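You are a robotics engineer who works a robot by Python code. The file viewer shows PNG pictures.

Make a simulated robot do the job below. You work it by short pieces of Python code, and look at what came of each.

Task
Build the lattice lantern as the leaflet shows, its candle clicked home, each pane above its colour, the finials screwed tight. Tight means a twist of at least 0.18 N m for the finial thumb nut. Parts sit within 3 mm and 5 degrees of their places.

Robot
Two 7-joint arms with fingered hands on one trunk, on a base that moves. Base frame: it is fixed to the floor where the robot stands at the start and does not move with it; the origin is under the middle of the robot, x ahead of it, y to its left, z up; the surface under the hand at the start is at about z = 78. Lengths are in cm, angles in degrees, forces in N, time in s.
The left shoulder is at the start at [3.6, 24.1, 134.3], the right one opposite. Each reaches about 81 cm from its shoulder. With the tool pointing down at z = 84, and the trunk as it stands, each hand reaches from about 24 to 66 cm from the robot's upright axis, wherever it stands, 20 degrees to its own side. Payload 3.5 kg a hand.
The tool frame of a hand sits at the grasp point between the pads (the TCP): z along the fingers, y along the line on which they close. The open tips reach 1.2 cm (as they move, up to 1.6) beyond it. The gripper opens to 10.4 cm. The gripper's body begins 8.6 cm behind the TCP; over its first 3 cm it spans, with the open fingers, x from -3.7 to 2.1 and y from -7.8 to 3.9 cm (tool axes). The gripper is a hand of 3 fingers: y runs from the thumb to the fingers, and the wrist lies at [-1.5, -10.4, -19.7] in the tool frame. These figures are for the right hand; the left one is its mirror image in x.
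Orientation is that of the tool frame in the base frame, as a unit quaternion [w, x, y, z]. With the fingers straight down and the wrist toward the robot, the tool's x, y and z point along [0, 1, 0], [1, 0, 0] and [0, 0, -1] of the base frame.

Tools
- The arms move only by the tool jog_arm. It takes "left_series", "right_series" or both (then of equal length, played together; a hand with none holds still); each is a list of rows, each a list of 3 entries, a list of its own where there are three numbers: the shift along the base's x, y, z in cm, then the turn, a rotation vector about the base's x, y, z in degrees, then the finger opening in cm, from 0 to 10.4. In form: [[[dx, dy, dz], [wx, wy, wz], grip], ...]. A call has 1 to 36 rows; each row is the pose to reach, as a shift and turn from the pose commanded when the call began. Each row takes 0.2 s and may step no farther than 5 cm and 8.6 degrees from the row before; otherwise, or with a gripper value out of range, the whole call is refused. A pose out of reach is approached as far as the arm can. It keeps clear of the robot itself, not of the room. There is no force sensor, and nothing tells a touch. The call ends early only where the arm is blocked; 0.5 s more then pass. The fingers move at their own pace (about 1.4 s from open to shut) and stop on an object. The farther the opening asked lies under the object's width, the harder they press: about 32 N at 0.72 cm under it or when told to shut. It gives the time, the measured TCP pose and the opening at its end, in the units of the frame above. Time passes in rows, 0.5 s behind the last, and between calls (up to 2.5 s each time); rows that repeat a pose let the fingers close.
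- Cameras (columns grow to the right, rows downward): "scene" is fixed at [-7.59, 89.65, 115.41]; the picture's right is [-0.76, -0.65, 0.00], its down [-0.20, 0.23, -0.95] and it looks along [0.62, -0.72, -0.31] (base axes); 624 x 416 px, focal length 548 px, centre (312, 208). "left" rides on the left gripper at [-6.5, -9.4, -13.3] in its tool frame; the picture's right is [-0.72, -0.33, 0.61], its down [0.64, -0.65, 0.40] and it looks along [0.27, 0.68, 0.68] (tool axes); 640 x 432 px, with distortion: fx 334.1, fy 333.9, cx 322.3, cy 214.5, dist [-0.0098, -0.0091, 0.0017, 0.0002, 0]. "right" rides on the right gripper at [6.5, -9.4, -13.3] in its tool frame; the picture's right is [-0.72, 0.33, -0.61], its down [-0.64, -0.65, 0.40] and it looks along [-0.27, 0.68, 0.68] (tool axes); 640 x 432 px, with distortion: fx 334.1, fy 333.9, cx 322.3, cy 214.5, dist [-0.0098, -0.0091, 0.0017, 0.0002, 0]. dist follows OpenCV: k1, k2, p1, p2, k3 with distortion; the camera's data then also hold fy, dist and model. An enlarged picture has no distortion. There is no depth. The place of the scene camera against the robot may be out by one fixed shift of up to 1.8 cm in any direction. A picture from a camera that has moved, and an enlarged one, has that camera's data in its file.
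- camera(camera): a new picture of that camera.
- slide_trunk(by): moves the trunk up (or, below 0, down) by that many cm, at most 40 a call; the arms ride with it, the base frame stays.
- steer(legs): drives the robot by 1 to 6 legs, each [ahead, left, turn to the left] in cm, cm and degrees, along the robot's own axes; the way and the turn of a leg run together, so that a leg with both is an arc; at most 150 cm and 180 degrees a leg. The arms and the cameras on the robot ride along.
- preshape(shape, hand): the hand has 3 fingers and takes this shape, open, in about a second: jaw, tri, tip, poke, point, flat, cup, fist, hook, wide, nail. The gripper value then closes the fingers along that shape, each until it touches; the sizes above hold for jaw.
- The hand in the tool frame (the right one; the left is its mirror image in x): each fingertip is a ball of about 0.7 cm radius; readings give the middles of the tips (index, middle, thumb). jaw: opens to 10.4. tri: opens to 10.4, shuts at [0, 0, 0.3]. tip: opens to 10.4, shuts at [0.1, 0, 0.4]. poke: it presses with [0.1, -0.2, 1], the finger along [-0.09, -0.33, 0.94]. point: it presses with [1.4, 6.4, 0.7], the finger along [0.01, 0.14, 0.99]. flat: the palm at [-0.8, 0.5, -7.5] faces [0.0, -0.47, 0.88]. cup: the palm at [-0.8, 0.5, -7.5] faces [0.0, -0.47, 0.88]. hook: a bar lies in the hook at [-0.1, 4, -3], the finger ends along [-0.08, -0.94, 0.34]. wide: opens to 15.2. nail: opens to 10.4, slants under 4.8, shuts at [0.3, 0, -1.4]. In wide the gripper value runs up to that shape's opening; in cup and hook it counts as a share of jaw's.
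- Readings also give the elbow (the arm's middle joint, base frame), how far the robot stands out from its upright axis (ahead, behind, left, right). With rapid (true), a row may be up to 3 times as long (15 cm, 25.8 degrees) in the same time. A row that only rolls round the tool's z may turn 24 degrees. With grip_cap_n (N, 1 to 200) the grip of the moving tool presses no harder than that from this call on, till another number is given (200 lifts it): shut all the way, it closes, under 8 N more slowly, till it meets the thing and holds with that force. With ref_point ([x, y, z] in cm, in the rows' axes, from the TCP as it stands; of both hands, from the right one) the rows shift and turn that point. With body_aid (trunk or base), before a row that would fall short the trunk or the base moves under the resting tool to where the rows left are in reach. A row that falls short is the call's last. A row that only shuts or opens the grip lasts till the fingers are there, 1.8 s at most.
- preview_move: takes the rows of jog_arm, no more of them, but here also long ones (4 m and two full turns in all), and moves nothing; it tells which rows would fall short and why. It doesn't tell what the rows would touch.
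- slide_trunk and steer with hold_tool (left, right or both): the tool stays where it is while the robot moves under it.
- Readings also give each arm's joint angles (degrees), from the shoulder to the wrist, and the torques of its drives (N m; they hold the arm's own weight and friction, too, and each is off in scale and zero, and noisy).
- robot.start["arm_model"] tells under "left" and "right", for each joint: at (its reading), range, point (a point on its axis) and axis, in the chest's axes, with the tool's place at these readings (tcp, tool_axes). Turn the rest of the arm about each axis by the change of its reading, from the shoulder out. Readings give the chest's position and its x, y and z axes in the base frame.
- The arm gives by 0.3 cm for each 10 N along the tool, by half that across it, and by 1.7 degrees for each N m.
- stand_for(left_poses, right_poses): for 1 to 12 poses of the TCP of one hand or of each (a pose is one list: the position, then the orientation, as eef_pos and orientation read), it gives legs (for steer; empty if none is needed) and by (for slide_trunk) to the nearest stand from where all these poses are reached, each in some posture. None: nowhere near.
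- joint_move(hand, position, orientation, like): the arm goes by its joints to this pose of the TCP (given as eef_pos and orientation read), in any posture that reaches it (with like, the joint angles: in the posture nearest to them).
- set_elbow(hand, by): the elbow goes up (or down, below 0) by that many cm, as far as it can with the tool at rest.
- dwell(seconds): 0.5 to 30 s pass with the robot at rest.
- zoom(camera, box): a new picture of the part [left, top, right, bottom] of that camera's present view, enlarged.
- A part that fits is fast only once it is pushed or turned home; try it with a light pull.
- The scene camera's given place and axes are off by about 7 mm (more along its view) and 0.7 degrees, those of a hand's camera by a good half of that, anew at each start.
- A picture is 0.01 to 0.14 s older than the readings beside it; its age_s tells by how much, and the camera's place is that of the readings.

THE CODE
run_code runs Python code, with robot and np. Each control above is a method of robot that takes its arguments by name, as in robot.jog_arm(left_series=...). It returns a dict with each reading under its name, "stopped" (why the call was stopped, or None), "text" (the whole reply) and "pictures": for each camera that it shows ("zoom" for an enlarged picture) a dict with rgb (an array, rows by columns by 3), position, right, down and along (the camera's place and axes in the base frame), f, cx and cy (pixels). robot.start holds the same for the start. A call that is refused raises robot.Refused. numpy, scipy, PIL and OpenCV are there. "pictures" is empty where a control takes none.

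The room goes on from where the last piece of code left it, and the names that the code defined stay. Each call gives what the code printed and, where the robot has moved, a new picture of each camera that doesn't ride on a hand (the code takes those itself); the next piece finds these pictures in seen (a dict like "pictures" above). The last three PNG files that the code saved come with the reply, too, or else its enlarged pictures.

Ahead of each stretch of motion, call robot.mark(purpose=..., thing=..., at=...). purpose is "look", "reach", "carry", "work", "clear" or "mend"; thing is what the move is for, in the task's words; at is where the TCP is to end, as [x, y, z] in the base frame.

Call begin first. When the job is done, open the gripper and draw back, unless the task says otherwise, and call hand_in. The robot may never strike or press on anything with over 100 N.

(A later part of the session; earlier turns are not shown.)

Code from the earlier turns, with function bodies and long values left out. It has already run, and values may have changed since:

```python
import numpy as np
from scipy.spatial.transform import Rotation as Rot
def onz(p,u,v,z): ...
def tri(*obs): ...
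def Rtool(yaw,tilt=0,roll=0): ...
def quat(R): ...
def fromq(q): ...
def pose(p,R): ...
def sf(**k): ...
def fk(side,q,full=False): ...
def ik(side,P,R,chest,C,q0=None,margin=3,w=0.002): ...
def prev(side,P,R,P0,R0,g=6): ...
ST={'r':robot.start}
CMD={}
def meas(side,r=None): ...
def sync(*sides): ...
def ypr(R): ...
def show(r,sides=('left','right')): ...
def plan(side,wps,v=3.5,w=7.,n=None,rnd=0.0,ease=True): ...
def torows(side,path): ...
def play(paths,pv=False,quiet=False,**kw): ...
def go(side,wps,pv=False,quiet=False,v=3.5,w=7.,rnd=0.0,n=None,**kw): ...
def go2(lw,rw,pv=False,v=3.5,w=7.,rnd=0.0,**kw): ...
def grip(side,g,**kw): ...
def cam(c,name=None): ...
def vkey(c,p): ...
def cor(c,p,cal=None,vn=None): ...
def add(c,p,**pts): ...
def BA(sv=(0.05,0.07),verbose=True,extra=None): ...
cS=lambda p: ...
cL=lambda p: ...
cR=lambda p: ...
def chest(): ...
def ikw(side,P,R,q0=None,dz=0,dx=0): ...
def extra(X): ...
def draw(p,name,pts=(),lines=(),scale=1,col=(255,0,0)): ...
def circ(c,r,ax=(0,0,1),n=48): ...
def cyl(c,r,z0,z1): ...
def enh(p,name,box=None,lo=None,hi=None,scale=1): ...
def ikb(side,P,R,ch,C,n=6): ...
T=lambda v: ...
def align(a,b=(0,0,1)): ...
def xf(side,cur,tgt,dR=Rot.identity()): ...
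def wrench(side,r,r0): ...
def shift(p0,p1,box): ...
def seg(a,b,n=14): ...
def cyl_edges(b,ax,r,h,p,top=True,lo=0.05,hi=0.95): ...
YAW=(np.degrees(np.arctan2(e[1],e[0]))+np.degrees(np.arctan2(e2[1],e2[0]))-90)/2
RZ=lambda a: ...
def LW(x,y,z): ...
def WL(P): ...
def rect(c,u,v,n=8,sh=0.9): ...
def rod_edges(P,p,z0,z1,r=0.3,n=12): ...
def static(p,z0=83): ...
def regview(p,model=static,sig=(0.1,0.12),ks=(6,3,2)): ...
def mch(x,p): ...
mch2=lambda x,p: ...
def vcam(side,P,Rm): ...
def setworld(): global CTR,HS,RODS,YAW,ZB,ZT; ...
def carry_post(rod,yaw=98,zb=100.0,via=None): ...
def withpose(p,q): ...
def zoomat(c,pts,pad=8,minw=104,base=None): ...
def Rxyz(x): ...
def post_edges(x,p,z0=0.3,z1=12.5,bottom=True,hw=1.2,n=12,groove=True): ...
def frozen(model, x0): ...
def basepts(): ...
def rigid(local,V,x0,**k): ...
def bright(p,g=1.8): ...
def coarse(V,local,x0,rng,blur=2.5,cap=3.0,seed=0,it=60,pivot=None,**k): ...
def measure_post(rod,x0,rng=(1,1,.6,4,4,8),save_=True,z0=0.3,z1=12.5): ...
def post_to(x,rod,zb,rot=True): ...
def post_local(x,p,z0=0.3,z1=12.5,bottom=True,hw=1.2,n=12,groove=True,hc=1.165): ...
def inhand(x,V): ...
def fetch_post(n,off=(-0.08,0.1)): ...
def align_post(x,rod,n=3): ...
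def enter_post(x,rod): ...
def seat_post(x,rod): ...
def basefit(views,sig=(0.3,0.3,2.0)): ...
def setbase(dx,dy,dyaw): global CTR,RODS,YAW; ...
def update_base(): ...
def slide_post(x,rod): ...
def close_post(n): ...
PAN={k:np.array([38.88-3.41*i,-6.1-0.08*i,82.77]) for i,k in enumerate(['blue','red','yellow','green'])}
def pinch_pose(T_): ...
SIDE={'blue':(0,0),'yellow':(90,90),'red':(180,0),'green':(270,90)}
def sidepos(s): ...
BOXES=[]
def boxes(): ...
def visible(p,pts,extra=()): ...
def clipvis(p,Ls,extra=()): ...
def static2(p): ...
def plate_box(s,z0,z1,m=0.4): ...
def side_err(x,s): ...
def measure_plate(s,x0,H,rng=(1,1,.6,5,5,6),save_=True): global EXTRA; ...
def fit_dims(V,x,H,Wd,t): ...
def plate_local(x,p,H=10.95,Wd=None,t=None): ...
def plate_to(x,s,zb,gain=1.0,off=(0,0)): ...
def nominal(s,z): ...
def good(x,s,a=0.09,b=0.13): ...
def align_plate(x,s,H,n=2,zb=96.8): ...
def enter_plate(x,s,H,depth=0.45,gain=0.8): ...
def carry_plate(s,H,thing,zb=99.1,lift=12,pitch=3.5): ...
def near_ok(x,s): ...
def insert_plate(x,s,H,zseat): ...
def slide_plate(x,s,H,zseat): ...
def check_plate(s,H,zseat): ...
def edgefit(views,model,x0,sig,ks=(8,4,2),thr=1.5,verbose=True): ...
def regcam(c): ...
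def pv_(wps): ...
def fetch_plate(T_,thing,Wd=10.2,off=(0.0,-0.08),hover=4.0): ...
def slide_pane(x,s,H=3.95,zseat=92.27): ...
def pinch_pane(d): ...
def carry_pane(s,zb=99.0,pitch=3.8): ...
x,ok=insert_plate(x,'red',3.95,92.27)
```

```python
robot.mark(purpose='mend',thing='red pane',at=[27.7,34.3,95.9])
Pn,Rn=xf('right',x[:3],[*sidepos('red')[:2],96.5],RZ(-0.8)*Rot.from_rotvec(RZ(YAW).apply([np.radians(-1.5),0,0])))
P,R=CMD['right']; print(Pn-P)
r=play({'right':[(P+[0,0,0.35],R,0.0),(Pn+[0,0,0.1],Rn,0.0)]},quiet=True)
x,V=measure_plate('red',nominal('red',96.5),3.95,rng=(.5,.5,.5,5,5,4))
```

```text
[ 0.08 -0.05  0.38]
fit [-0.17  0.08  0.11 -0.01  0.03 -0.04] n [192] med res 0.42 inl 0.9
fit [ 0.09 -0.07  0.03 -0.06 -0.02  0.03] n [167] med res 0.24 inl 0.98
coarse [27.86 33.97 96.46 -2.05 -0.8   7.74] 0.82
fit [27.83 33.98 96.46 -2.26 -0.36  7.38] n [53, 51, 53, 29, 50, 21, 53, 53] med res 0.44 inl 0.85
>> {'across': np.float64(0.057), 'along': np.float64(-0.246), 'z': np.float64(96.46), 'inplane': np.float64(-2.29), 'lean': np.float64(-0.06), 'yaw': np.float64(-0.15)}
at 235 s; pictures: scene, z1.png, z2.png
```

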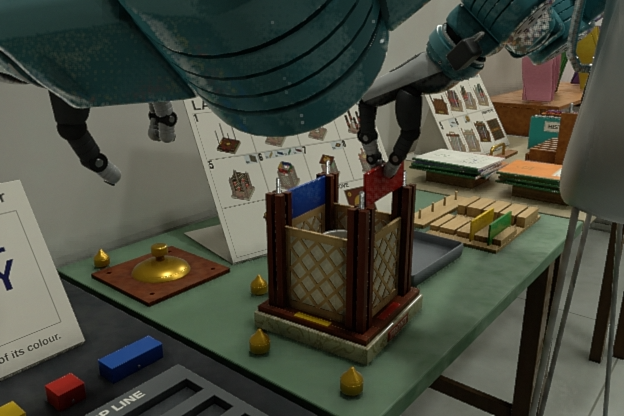

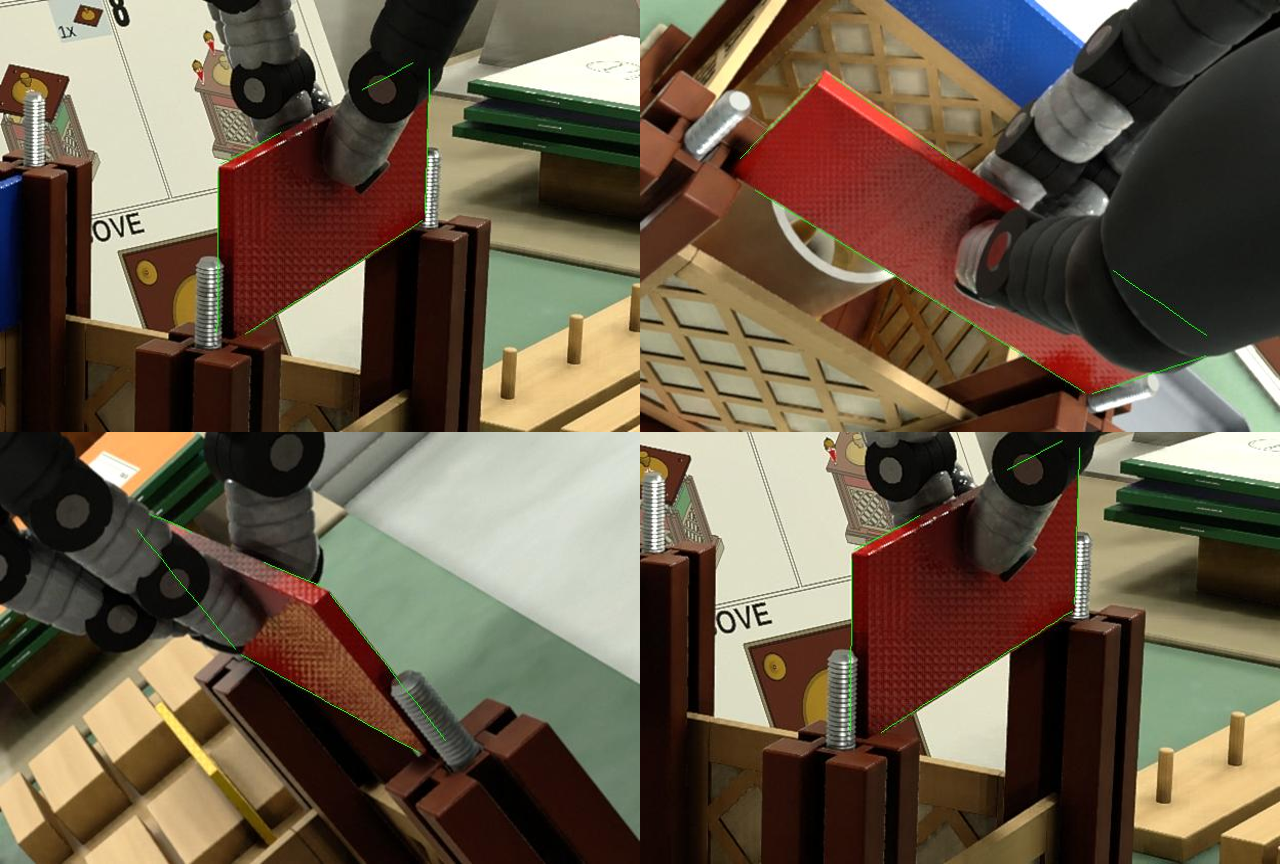

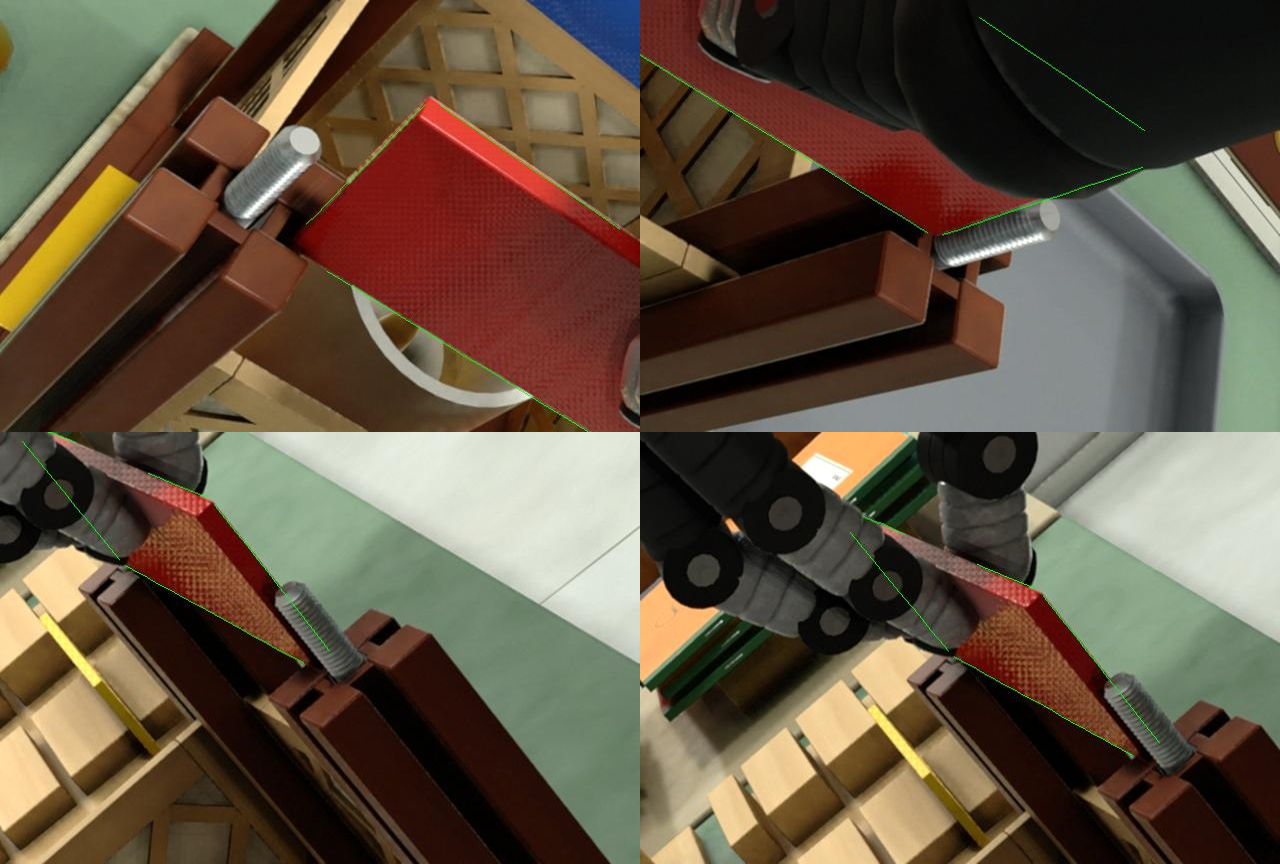

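```python
r0=ST['r']; ax_=RZ(YAW).apply([1,0,0]); c0=sidepos('red')+0.02*ax_
rows=[]
for z,a in ((96.46,0.9),(96.3,1.4),(96.1,1.9),(95.85,2.1)):
    Pn,Rn=xf('right',x[:3],[c0[0],c0[1]-0.02,z],Rot.from_rotvec(ax_*np.radians(a))); rows.append((Pn,Rn,0.0))
r=play({'right':rows},quiet=True); print(wrench('right',r,r0)[2])
x,V=measure_plate('red',nominal('red',96.0),3.95,rng=(.5,.5,.5,5,5,4))
```

```text
[-0.9 -0.7 -1. ]
fit [-0.07  0.13  0.24  0.01  0.01 -0.01] n [177] med res 0.38 inl 0.9
fit [ 0.08 -0.06  0.03 -0.05 -0.03  0.03] n [165] med res 0.24 inl 0.99
coarse [27.69 34.17 95.9   0.15 -0.45  7.34] 0.79
fit [27.68 34.2  95.86 -0.23 -0.28  7.29] n [48, 48, 50, 27, 46, 19, 51, 48] med res 0.28 inl 0.84
>> {'across': np.float64(-0.061), 'along': np.float64(-0.01), 'z': np.float64(95.86), 'inplane': np.float64(-0.27), 'lean': np.float64(-0.25), 'yaw': np.float64(-0.25)}
at 236 s; pictures: scene, z1.png, z2.png
```

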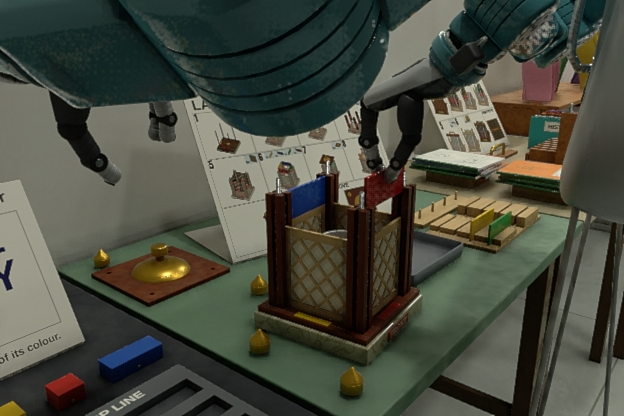

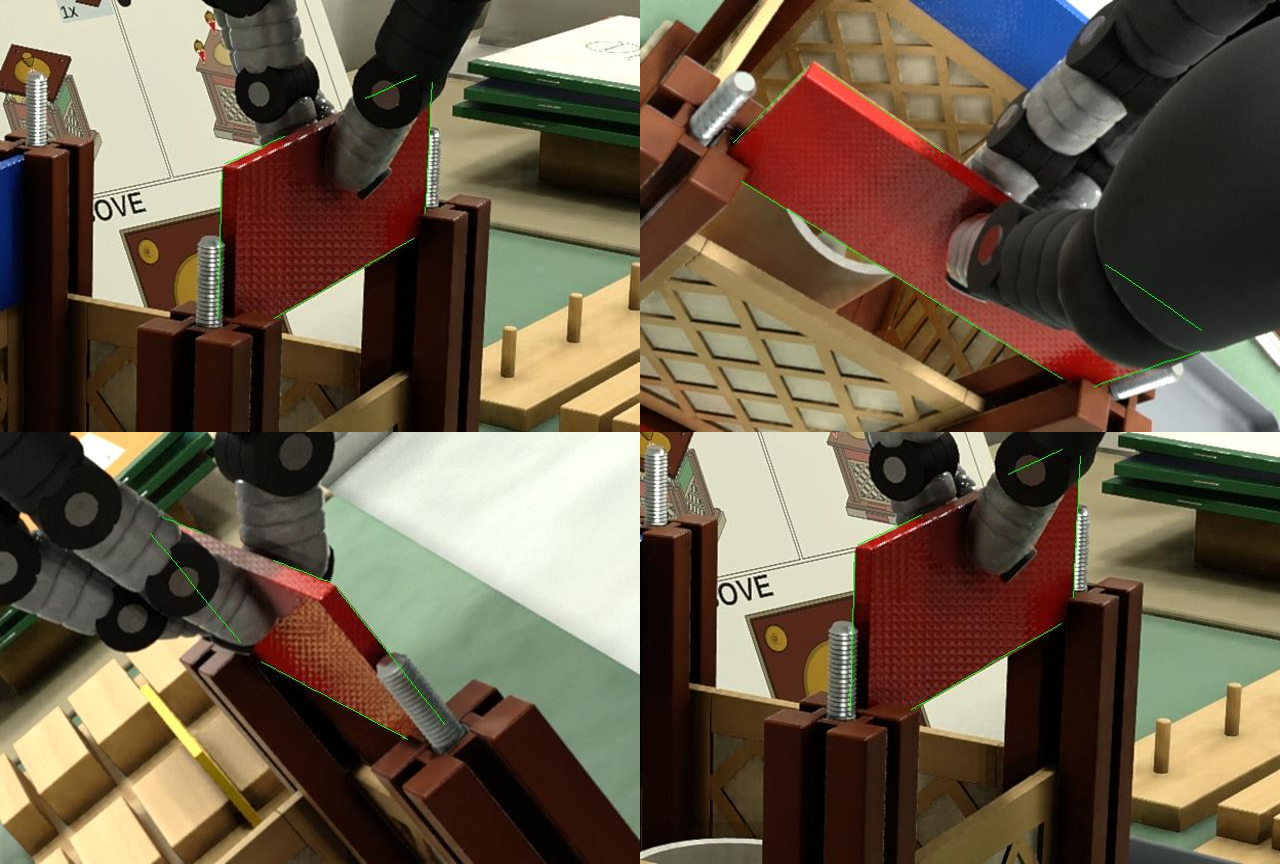

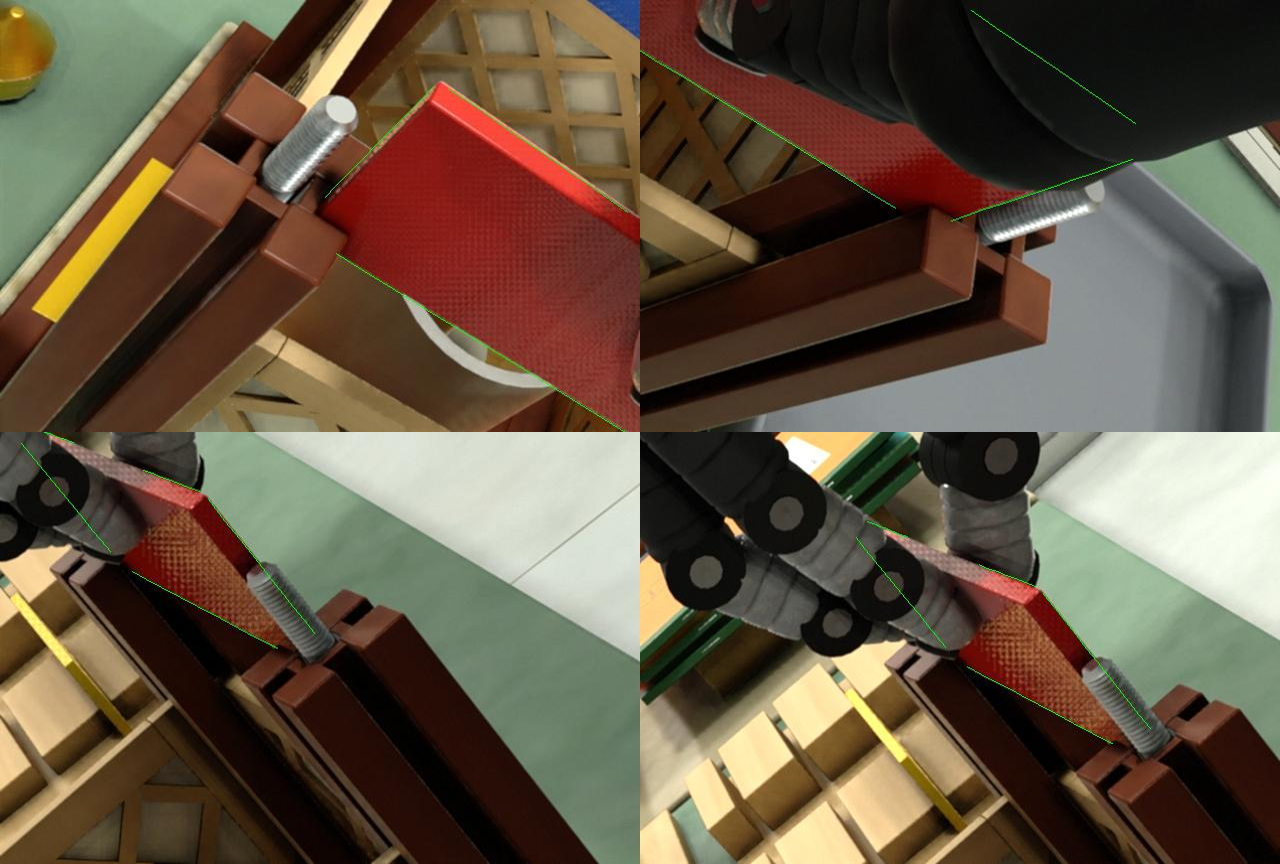

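```python
robot.mark(purpose='carry',thing='red pane',at=[27.7,34.3,95.9])
slide_pane(x,'red')
```

```text
F [-0.3  1.1 -1.2] dev [ 0.03 -0.05  0.18]
fit [-0.12  0.12  0.17  0.01  0.05 -0.  ] n [183] med res 0.46 inl 0.86
at 237 s; pictures: scene, z1.png, z2.png
```

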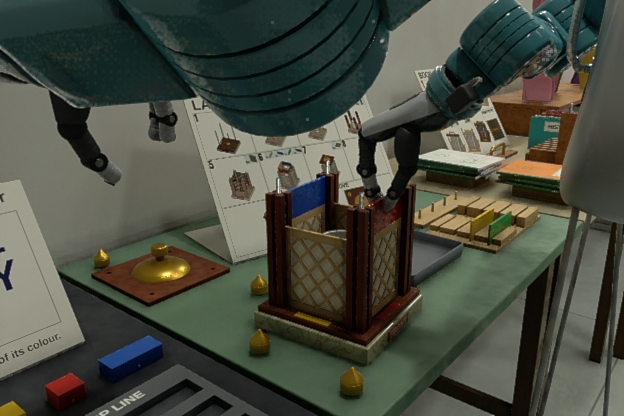

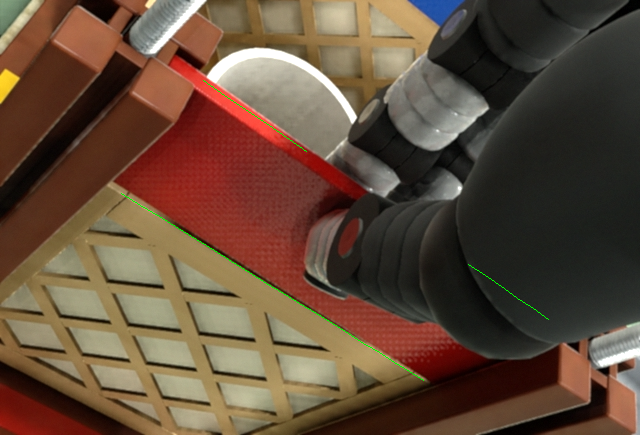

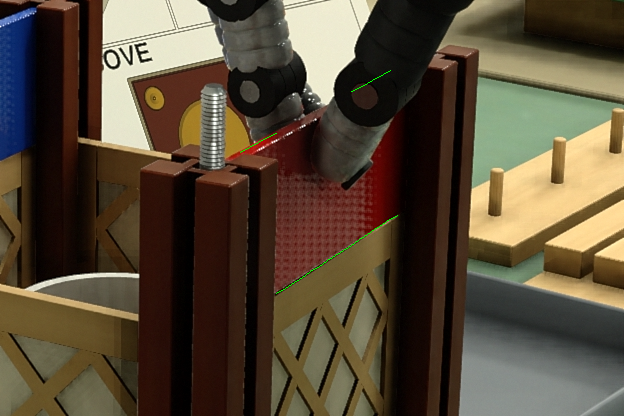

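```python
BOXES.append(plate_box('red',92,96.15,0.2))
fetch_plate(PAN['yellow'],'yellow pane',off=(0.05,-0.12))
```

```text
18 rows; every row is in reach
right fingertips at the last pose, as now bent (base frame): [[33.6, -5.6, 82.0], [33.7, -7.3, 82.0], [30.4, -6.2, 82.1]]
t 242.8 stopped: None
right P [32.13 -6.3  82.44] ypr [1.7  0.   0.32] w 1.63 | cmd [32.15 -6.26 82.37] [ 1.3 -0.   0. ] 
   q [36.7, 61.3, -86.7, 96.6, 0.4, -34.0, 86.9] elbow [6.71, -22.04, 121.44] 
   tq [9.34, 5.46, 3.84, 1.41, -0.23, 0.11, 0.11] tips [[0.56, 1.58, 0.45], [-1.13, 1.62, 0.37], [-0.1, -1.7, 0.36]]
chest [-5.01, 27.23, 135.36] pitch 2.3 base [-6.48, 27.63, 0.1]
plate in tool [ 0.04 -0.03 -0.33]
fit [ 0.03 -0.02 -0.1 ] n [107, 150] med res 0.46 inl 0.89
at 243 s; pictures: scene, z1.png
```

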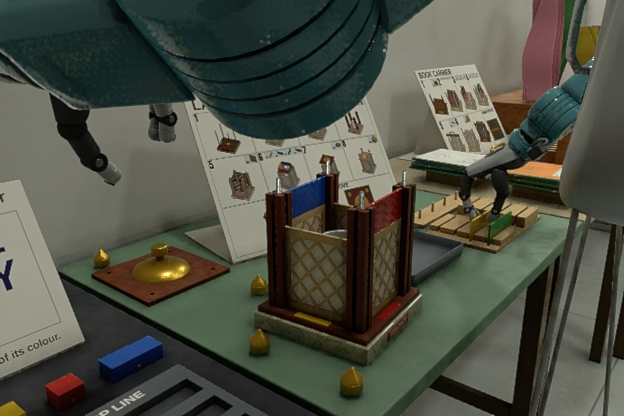

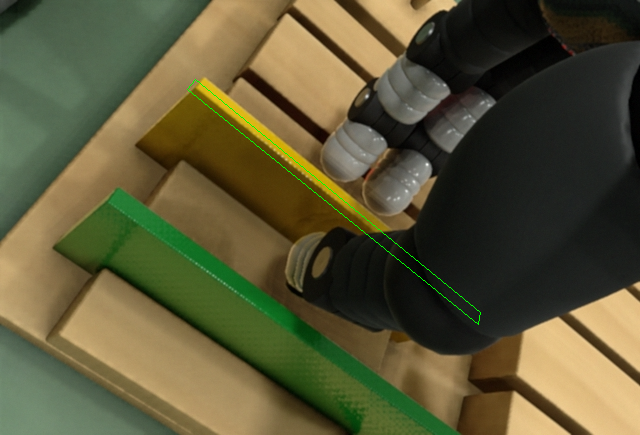

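```python
pinch_pane([0.08,0.05,-0.08])
x,V=carry_pane('yellow')
```

```text
0.0 [[0.61, 0.67, 0.45], [-1.17, 0.74, 0.47], [-0.06, -0.64, 0.36]]
21 rows; every row is in reach
right fingertips at the last pose, as now bent (base frame): [[31.8, 41.4, 102.2], [33.5, 41.6, 102.1], [32.6, 40.1, 102.2]]
t 249.1 stopped: None
right P [ 32.45  40.51 102.45] ypr [97.8   3.9  -0.04] w 0.0 | cmd [ 32.56  40.69 102.5 ] [97.54  3.8   0.  ] 
   q [79.1, 4.8, -99.1, 79.1, 100.0, -40.7, -32.8] elbow [26.68, 3.55, 128.17] 
   tq [19.48, -1.99, 5.41, 0.94, 0.17, 0.78, 0.13] tips [[0.73, 0.56, 0.42], [-1.17, 0.74, 0.47], [-0.06, -0.64, 0.36]]
chest [-5.02, 27.23, 135.41] pitch 2.3 base [-6.48, 27.62, 0.1]
fit [-0.18  0.06  0.13 -0.    0.05  0.04] n [96] med res 0.27 inl 0.93
fit [ 0.07 -0.05  0.03 -0.06 -0.04  0.04] n [150] med res 0.25 inl 0.95
coarse [32.47 40.57 99.06 -0.88  0.84 98.43] 0.95
fit [32.48 40.61 99.02 -0.82  0.92 98.37] n [58, 57, 60, 22, 30, 21, 29, 57] med res 0.38 inl 0.88
>> {'across': np.float64(-0.065), 'along': np.float64(0.245), 'z': np.float64(99.02), 'inplane': np.float64(1.02), 'lean': np.float64(0.7), 'yaw': np.float64(0.83)}
at 249 s; pictures: scene, z1.png, z2.png
```

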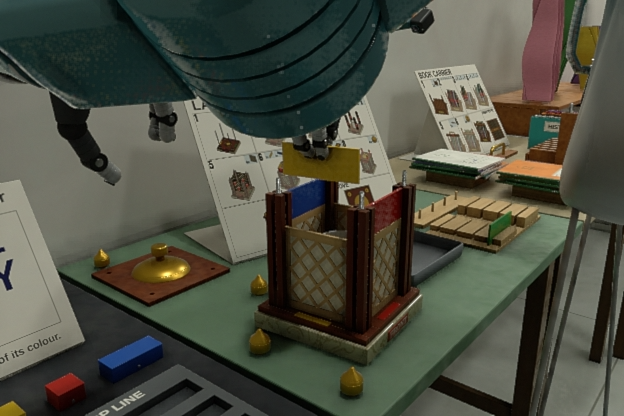

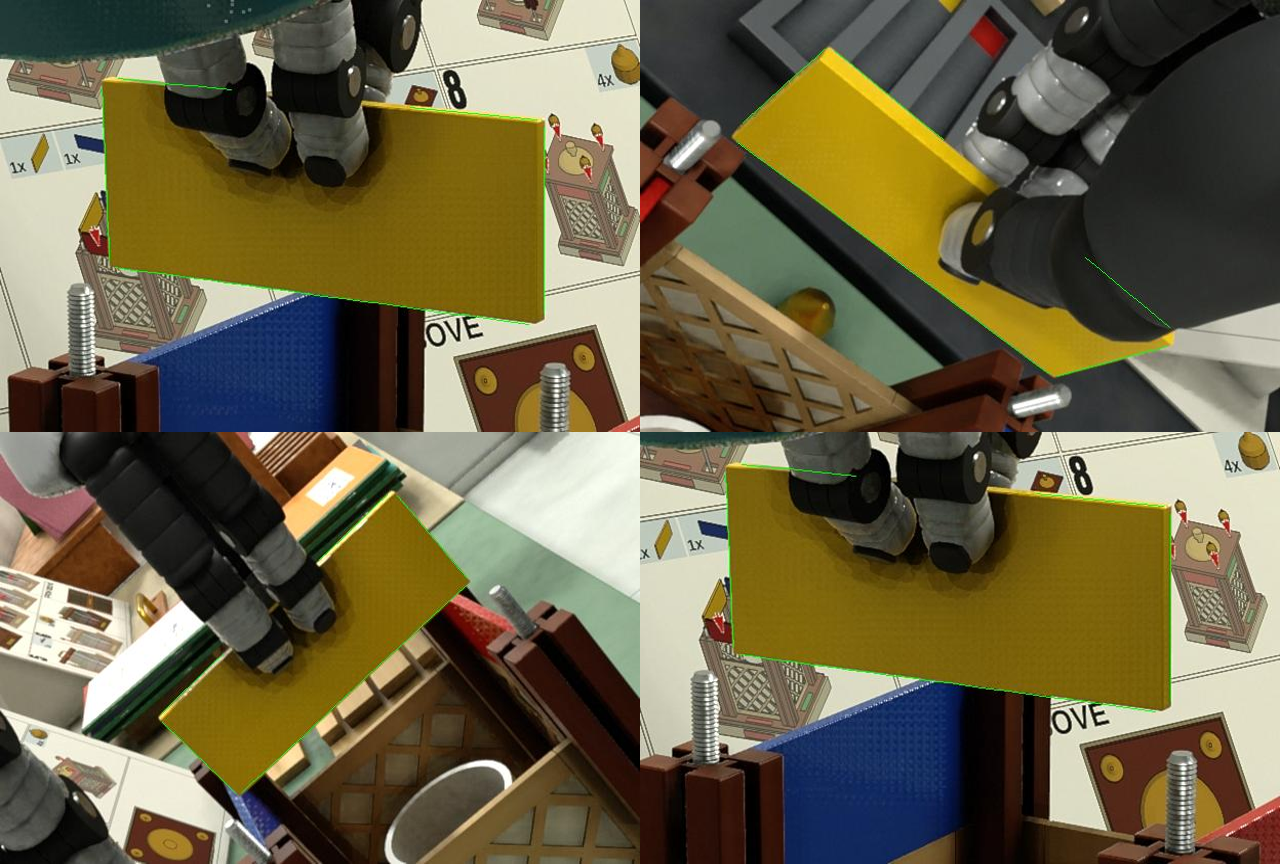

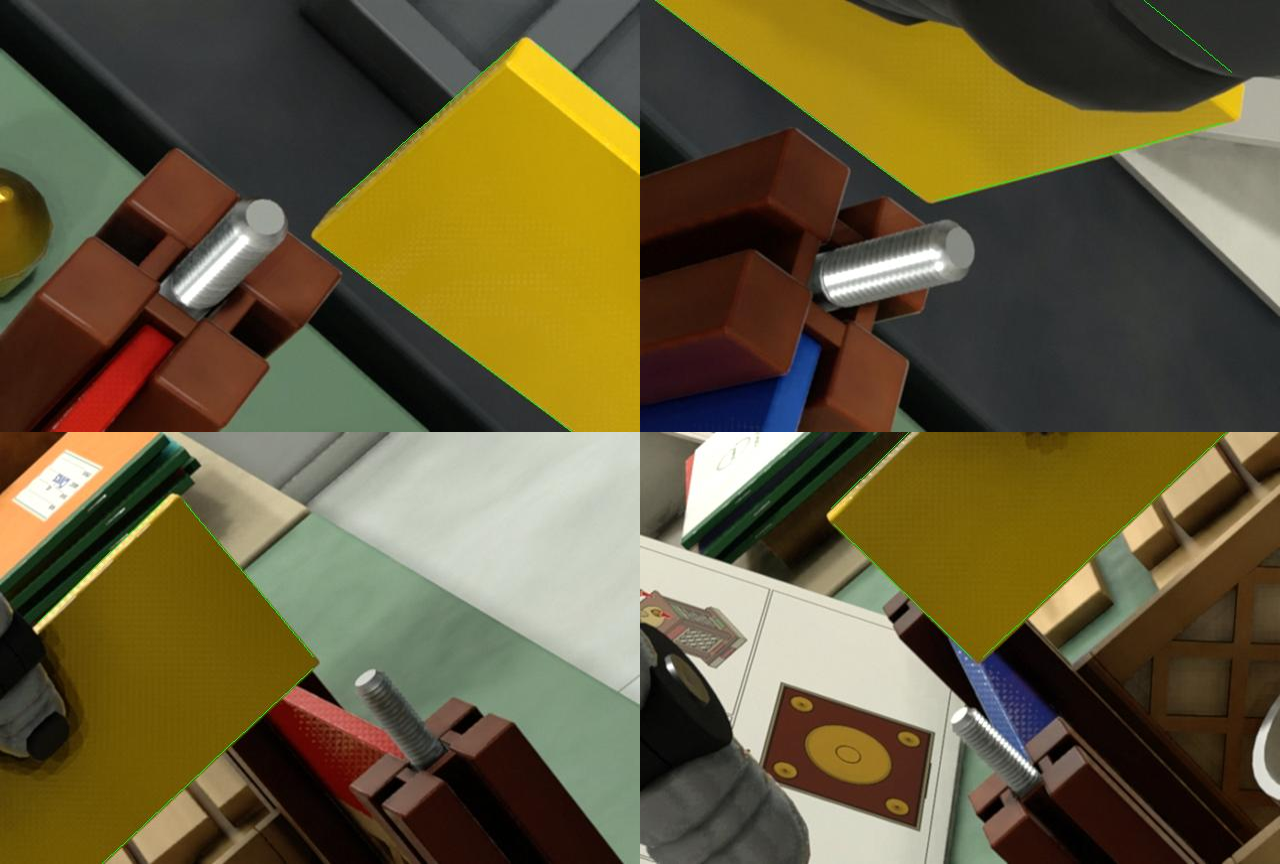

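```python
x,ok=insert_plate(x,'yellow',3.95,92.27)
if ok: slide_pane(x,'yellow')
```

```text
fit [-0.11 -0.    0.14 -0.01  0.02  0.03] n [86] med res 0.25 inl 0.94
fit [ 0.07 -0.05  0.03 -0.06 -0.04  0.02] n [157] med res 0.25 inl 0.97
coarse [32.74 40.64 96.71 -1.02  0.65 97.44] 0.93
fit [32.78 40.68 96.72 -0.12  0.38 97.54] n [56, 56, 55, 22, 30, 20, 30, 54] med res 0.49 inl 0.83
>> {'across': np.float64(-0.028), 'along': np.float64(-0.062), 'z': np.float64(96.72), 'inplane': np.float64(0.39), 'lean': np.float64(0.07), 'yaw': np.float64(0.01)}
F [-1.  -2.2  2.1]
fit [ 0.01  0.06  0.19  0.01 -0.04  0.02] n [83] med res 0.29 inl 0.96
fit [ 0.08 -0.01  0.05 -0.06 -0.04  0.02] n [172] med res 0.24 inl 0.96
coarse [32.85 40.81 96.07 -0.39  0.1  97.41] 0.94
fit [32.82 40.84 96.06 -0.05 -0.02 97.54] n [55, 53, 54, 20, 28, 18, 28, 54] med res 0.48 inl 0.87
>> {'across': np.float64(0.12), 'along': np.float64(-0.127), 'z': np.float64(96.06), 'inplane': np.float64(-0.01), 'lean': np.float64(0.05), 'yaw': np.float64(0.01)}
entered True
F [ 0.2  2.7 -5.9] dev [-0.08  0.1   0.16]
fit [ 0.02  0.05  0.09 -0.    0.01  0.02] n [93] med res 0.26 inl 0.95
at 254 s; pictures: scene, z1.png, z2.png
```

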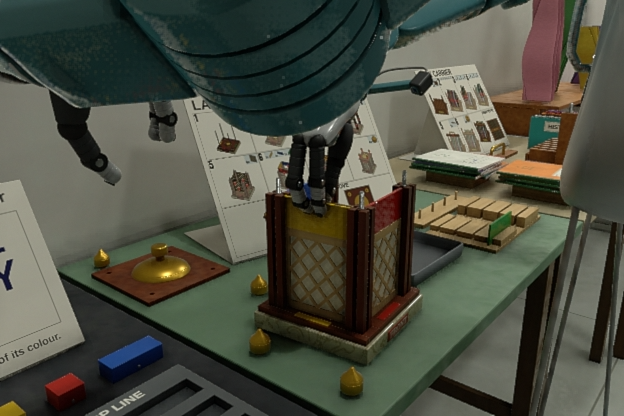

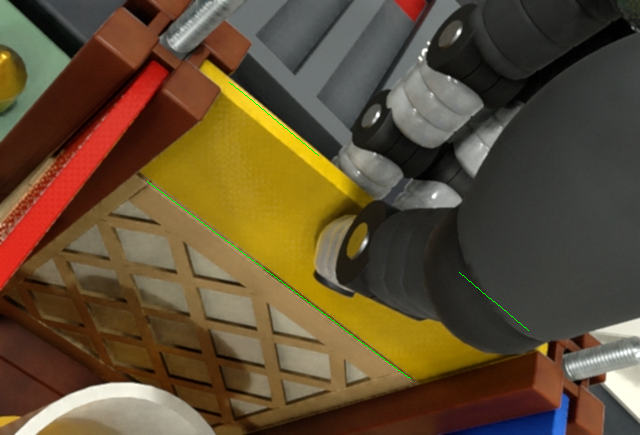

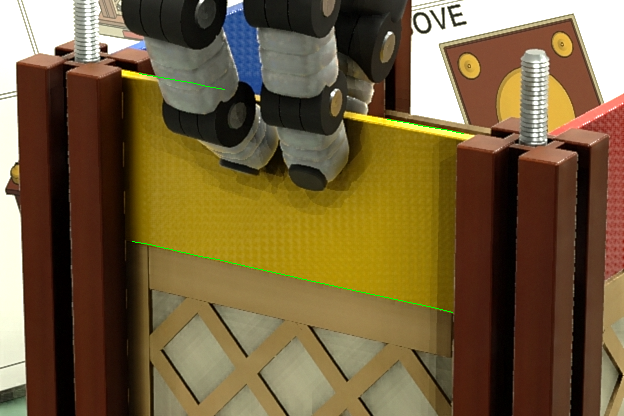

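```python
BOXES.append(plate_box('yellow',92,96.15,0.2))
fetch_plate(PAN['green'],'green pane',off=(0.1,-0.1))
```

```text
21 rows; every row is in reach
right fingertips at the last pose, as now bent (base frame): [[30.3, -5.6, 82.0], [30.4, -7.3, 82.0], [27.1, -6.3, 82.1]]
t 259.7 stopped: None
right P [28.79 -6.17 82.45] ypr [ 1.46 -0.08  0.41] w 1.54 | cmd [28.79 -6.32 82.37] [ 1.3 -0.   0. ] 
   q [38.2, 64.2, -94.2, 101.6, -8.3, -36.7, 97.4] elbow [6.05, -22.71, 122.32] 
   tq [8.21, 5.05, 3.47, 1.3, -0.3, 0.07, 0.14] tips [[0.62, 1.58, 0.33], [-1.14, 1.68, 0.34], [-0.05, -1.59, 0.27]]
chest [-4.95, 27.27, 135.4] pitch 2.3 base [-6.48, 27.63, 0.1]
plate in tool [-0.17 -0.1  -0.32]
fit [ 0.02 -0.01 -0.04] n [107, 144] med res 0.53 inl 0.79
at 260 s; pictures: scene, z1.png
```

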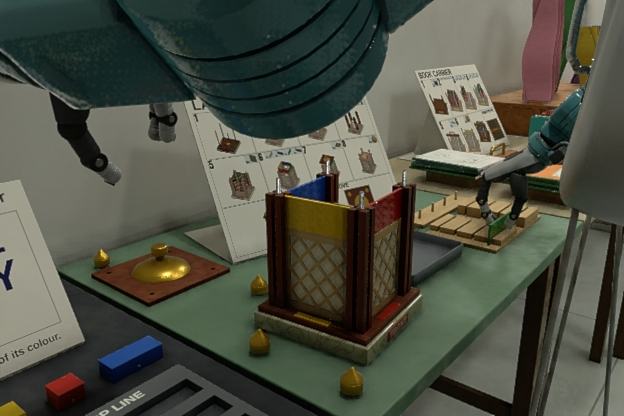

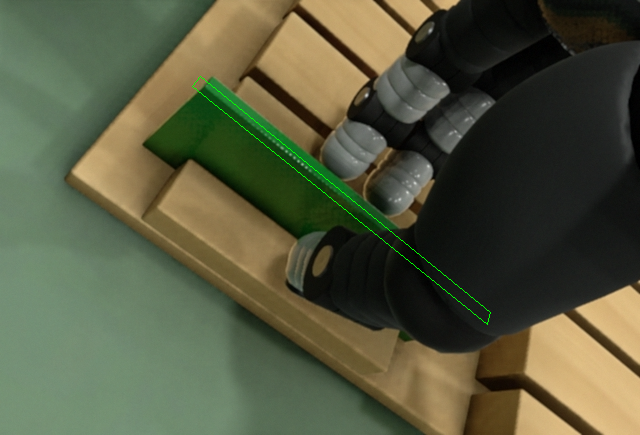

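```python
pinch_pane([0.03,-0.15,-0.08])
x,V=carry_pane('green')
```

```text
0.0 [[0.6, 0.72, 0.44], [-1.03, 0.72, 0.4], [0.06, -0.69, 0.34]]
18 rows; every row is in reach
right fingertips at the last pose, as now bent (base frame): [[33.3, 29.9, 102.2], [35.0, 30.1, 102.1], [34.1, 28.6, 102.2]]
t 265.2 stopped: None
right P [ 33.91  29.36 102.54] ypr [97.45  3.92  0.2 ] w 0.0 | cmd [ 34.08  29.22 102.5 ] [97.54  3.8   0.  ] 
   q [82.4, 23.1, -103.1, 90.5, 109.1, -39.5, -44.4] elbow [25.29, -5.84, 129.73] 
   tq [18.92, -0.87, 5.36, 0.65, 0.25, 0.63, 0.17] tips [[0.6, 0.72, 0.44], [-1.14, 0.74, 0.49], [0.06, -0.69, 0.34]]
chest [-4.94, 27.19, 135.52] pitch 2.2 base [-6.48, 27.62, 0.1]
fit [-0.12 -0.05  0.18  0.02  0.01 -0.05] n [189] med res 0.46 inl 0.82
fit [ 0.08 -0.05  0.03 -0.06 -0.04  0.03] n [174] med res 0.24 inl 0.98
coarse [33.87 29.51 99.2   2.16  2.05 95.79] 0.93
fit [33.9  29.47 99.21  1.65  1.95 95.82] n [60, 58, 60, 22, 33, 20, 31, 59] med res 0.51 inl 0.86
>> {'across': np.float64(0.275), 'along': np.float64(0.292), 'z': np.float64(99.21), 'inplane': np.float64(1.71), 'lean': np.float64(-1.89), 'yaw': np.float64(-1.72)}
at 265 s; pictures: scene, z1.png, z2.png
```

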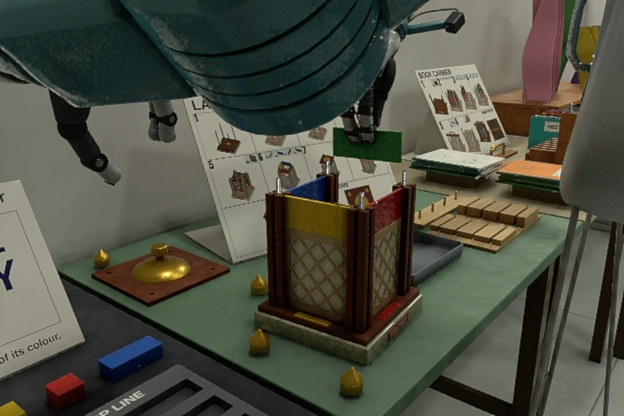

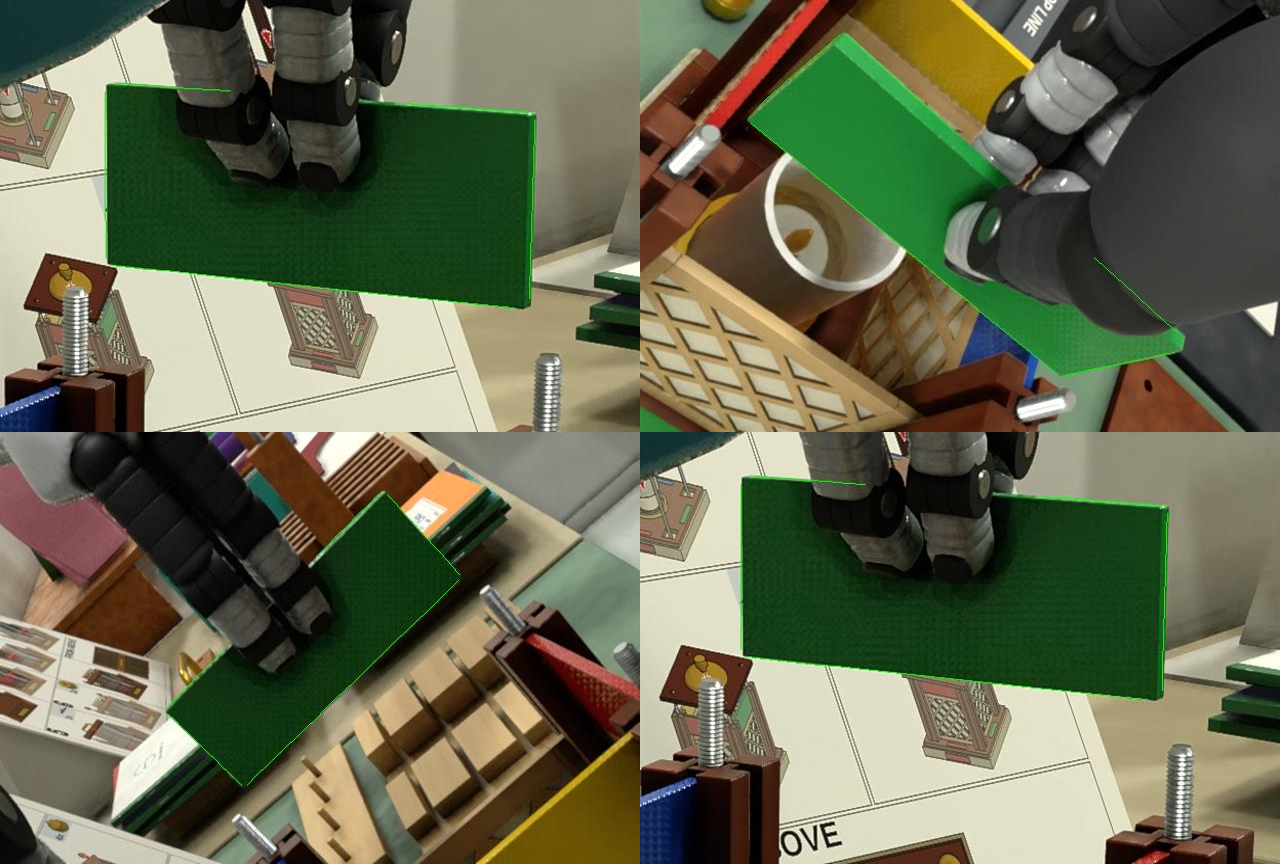

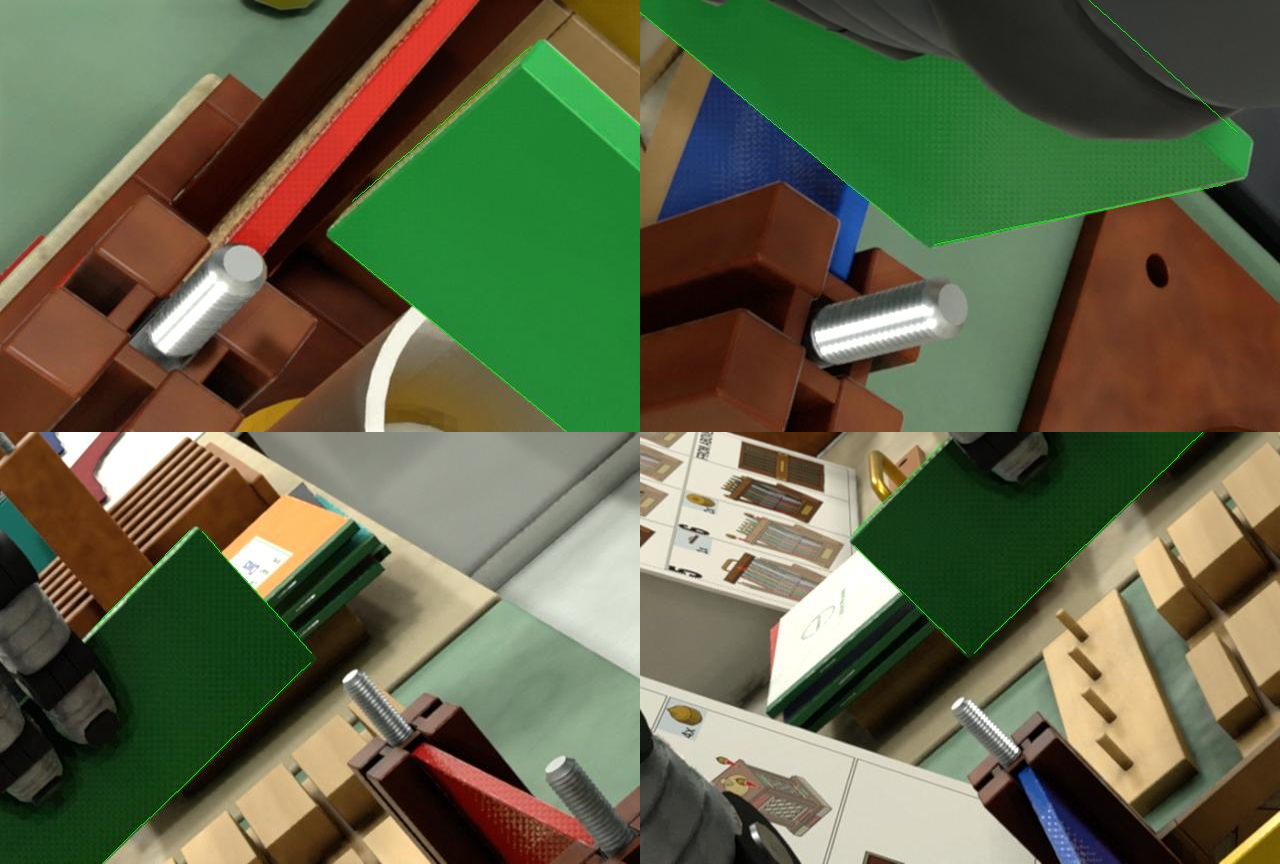

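```python
x,ok=insert_plate(x,'green',3.95,92.27)
if ok: slide_pane(x,'green')
```

```text
fit [-0.01  0.01  0.14  0.01 -0.03 -0.07] n [164] med res 0.27 inl 0.84
fit [ 0.08 -0.06  0.04 -0.05 -0.03  0.02] n [167] med res 0.24 inl 0.99
coarse [34.39 29.2  96.73  0.3   0.14 97.55] 0.95
fit [34.41 29.15 96.75 -0.48 -0.14 97.61] n [60, 58, 60, 19, 33, 21, 35, 60] med res 0.47 inl 0.86
>> {'across': np.float64(-0.108), 'along': np.float64(-0.169), 'z': np.float64(96.75), 'inplane': np.float64(-0.07), 'lean': np.float64(0.49), 'yaw': np.float64(0.07)}
F [-0.1  2.8 -4. ]
fit [-0.1   0.08  0.16  0.03  0.05 -0.1 ] n [155] med res 0.45 inl 0.87
fit [ 0.08 -0.03  0.03 -0.06 -0.04  0.02] n [170] med res 0.24 inl 0.98
coarse [34.07 29.21 96.12 -1.48  2.47 96.71] 0.94
fit [34.09 29.25 96.11 -0.51  2.32 96.72] n [56, 57, 57, 15, 33, 21, 33, 54] med res 0.32 inl 0.89
>> {'across': np.float64(0.026), 'along': np.float64(0.139), 'z': np.float64(96.11), 'inplane': np.float64(2.36), 'lean': np.float64(0.2), 'yaw': np.float64(-0.81)}
entered False
at 268 s; pictures: scene, z1.png, z2.png
```

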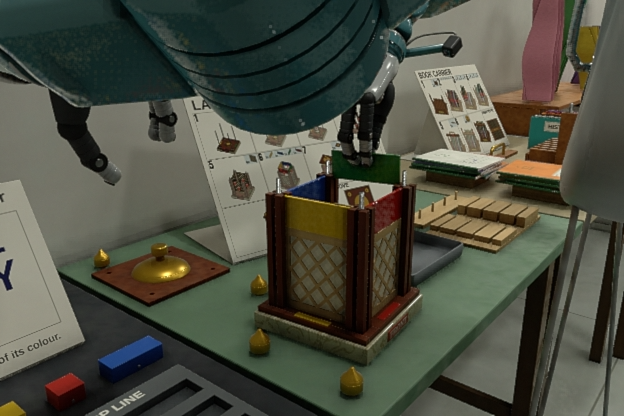

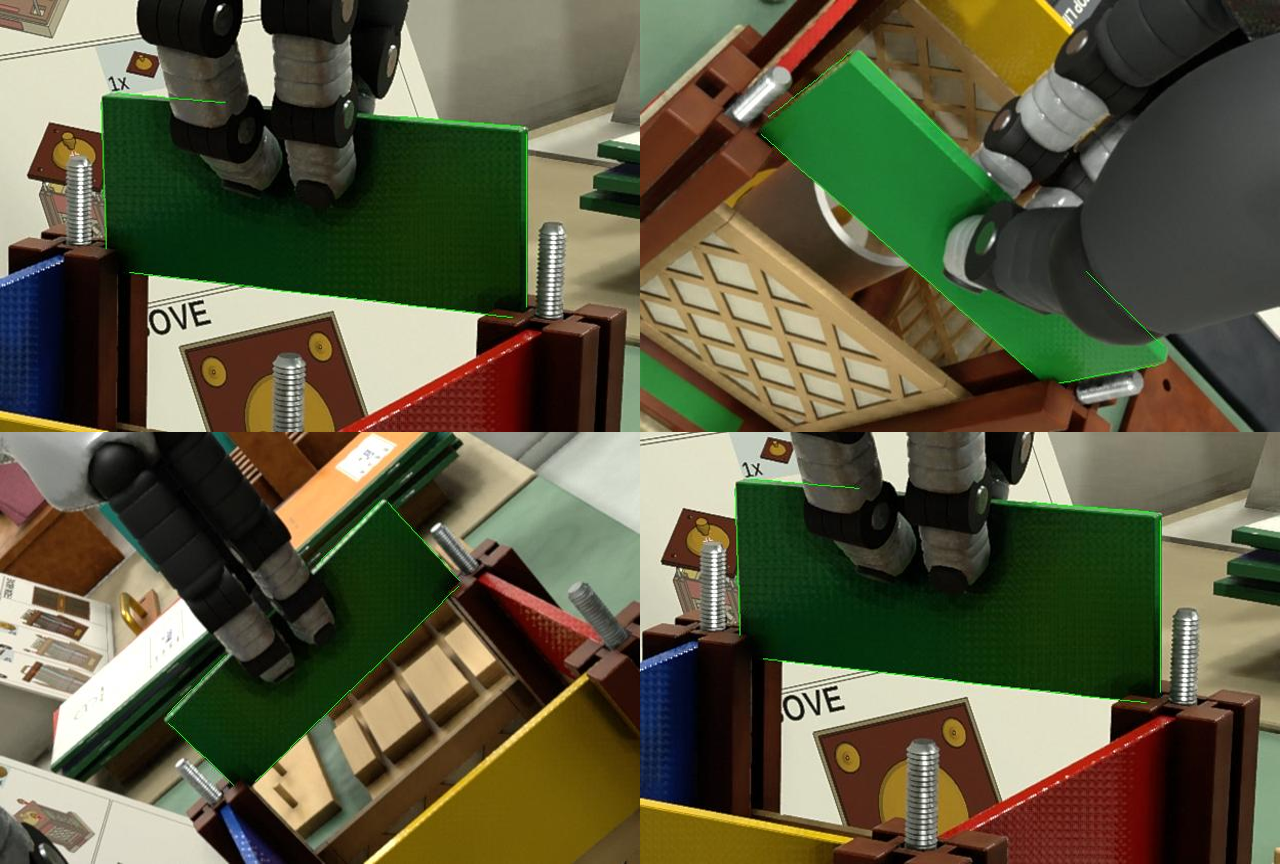

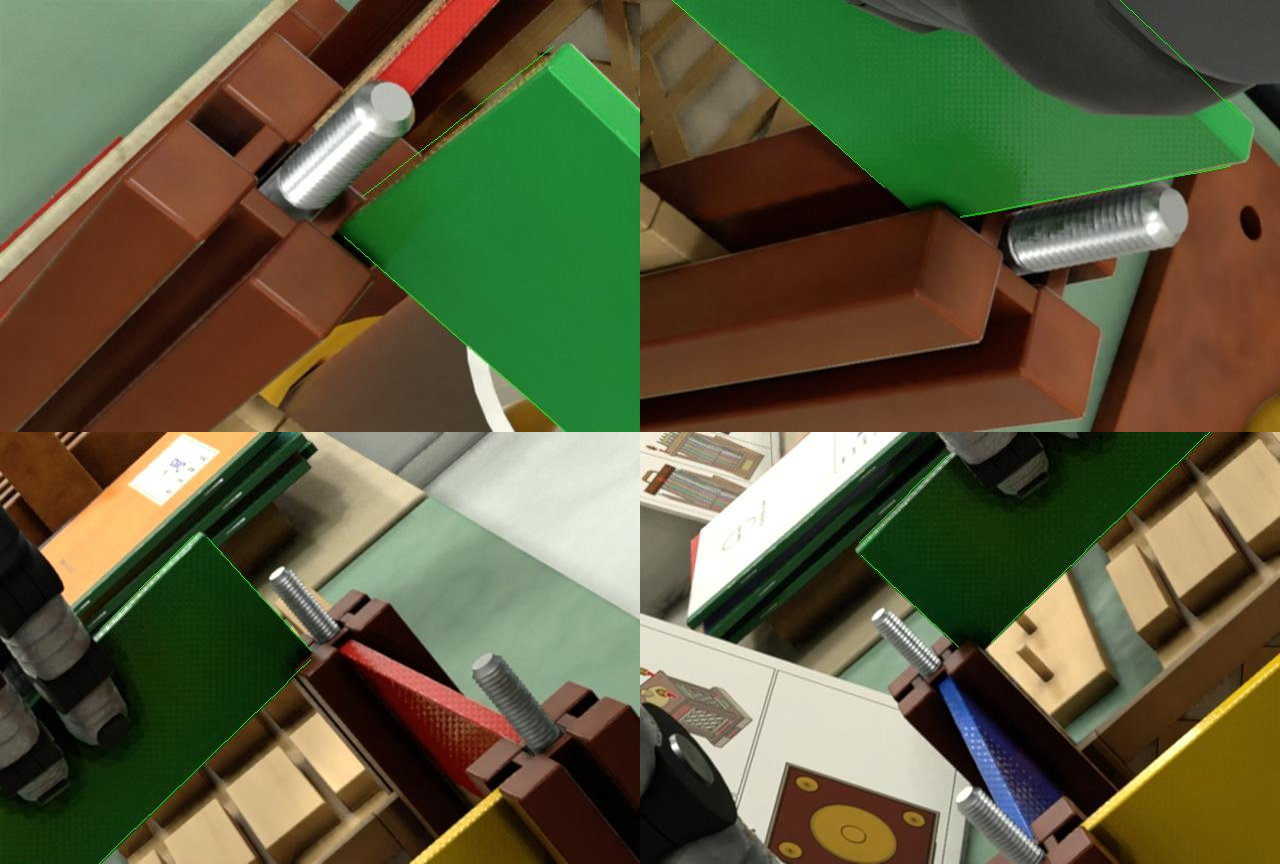

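```python
P,R=CMD['right']; Rt=RZ(YAW+90)
d=Rt.apply([-0.04,-0.12,0])+[0,0,0.27]
robot.mark(purpose='mend',thing='green pane',at=(P+d).tolist())
r0=ST['r']
r=play({'right':[(P+[0,0,0.27],R,0.0),(P+d,RZ(0.6)*R,0.0)]},quiet=True)
print(wrench('right',r,r0))
x,V=measure_plate('green',nominal('green',96.4),3.95,rng=(.5,.5,.5,5,5,4))
```

```text
(array([ 1.5, -0.2,  2. ]), array([ 0.02, -0.1 , -0.11]), array([ 1.9, -0.1,  1.9]))
fit [ 0.01  0.01  0.14  0.03  0.03 -0.04] n [162] med res 0.33 inl 0.85
fit [ 0.06 -0.08  0.02 -0.04 -0.03  0.08] n [171] med res 0.26 inl 0.99
coarse [34.17 29.25 96.39  1.05 -0.49 95.05] 0.92
fit [34.18 29.22 96.37  0.2  -0.44 95.14] n [58, 56, 59, 21, 33, 24, 35, 58] med res 0.27 inl 0.92
>> {'across': np.float64(-0.013), 'along': np.float64(0.049), 'z': np.float64(96.37), 'inplane': np.float64(-0.46), 'lean': np.float64(-0.14), 'yaw': np.float64(-2.4)}
at 269 s; pictures: scene, z1.png, z2.png
```

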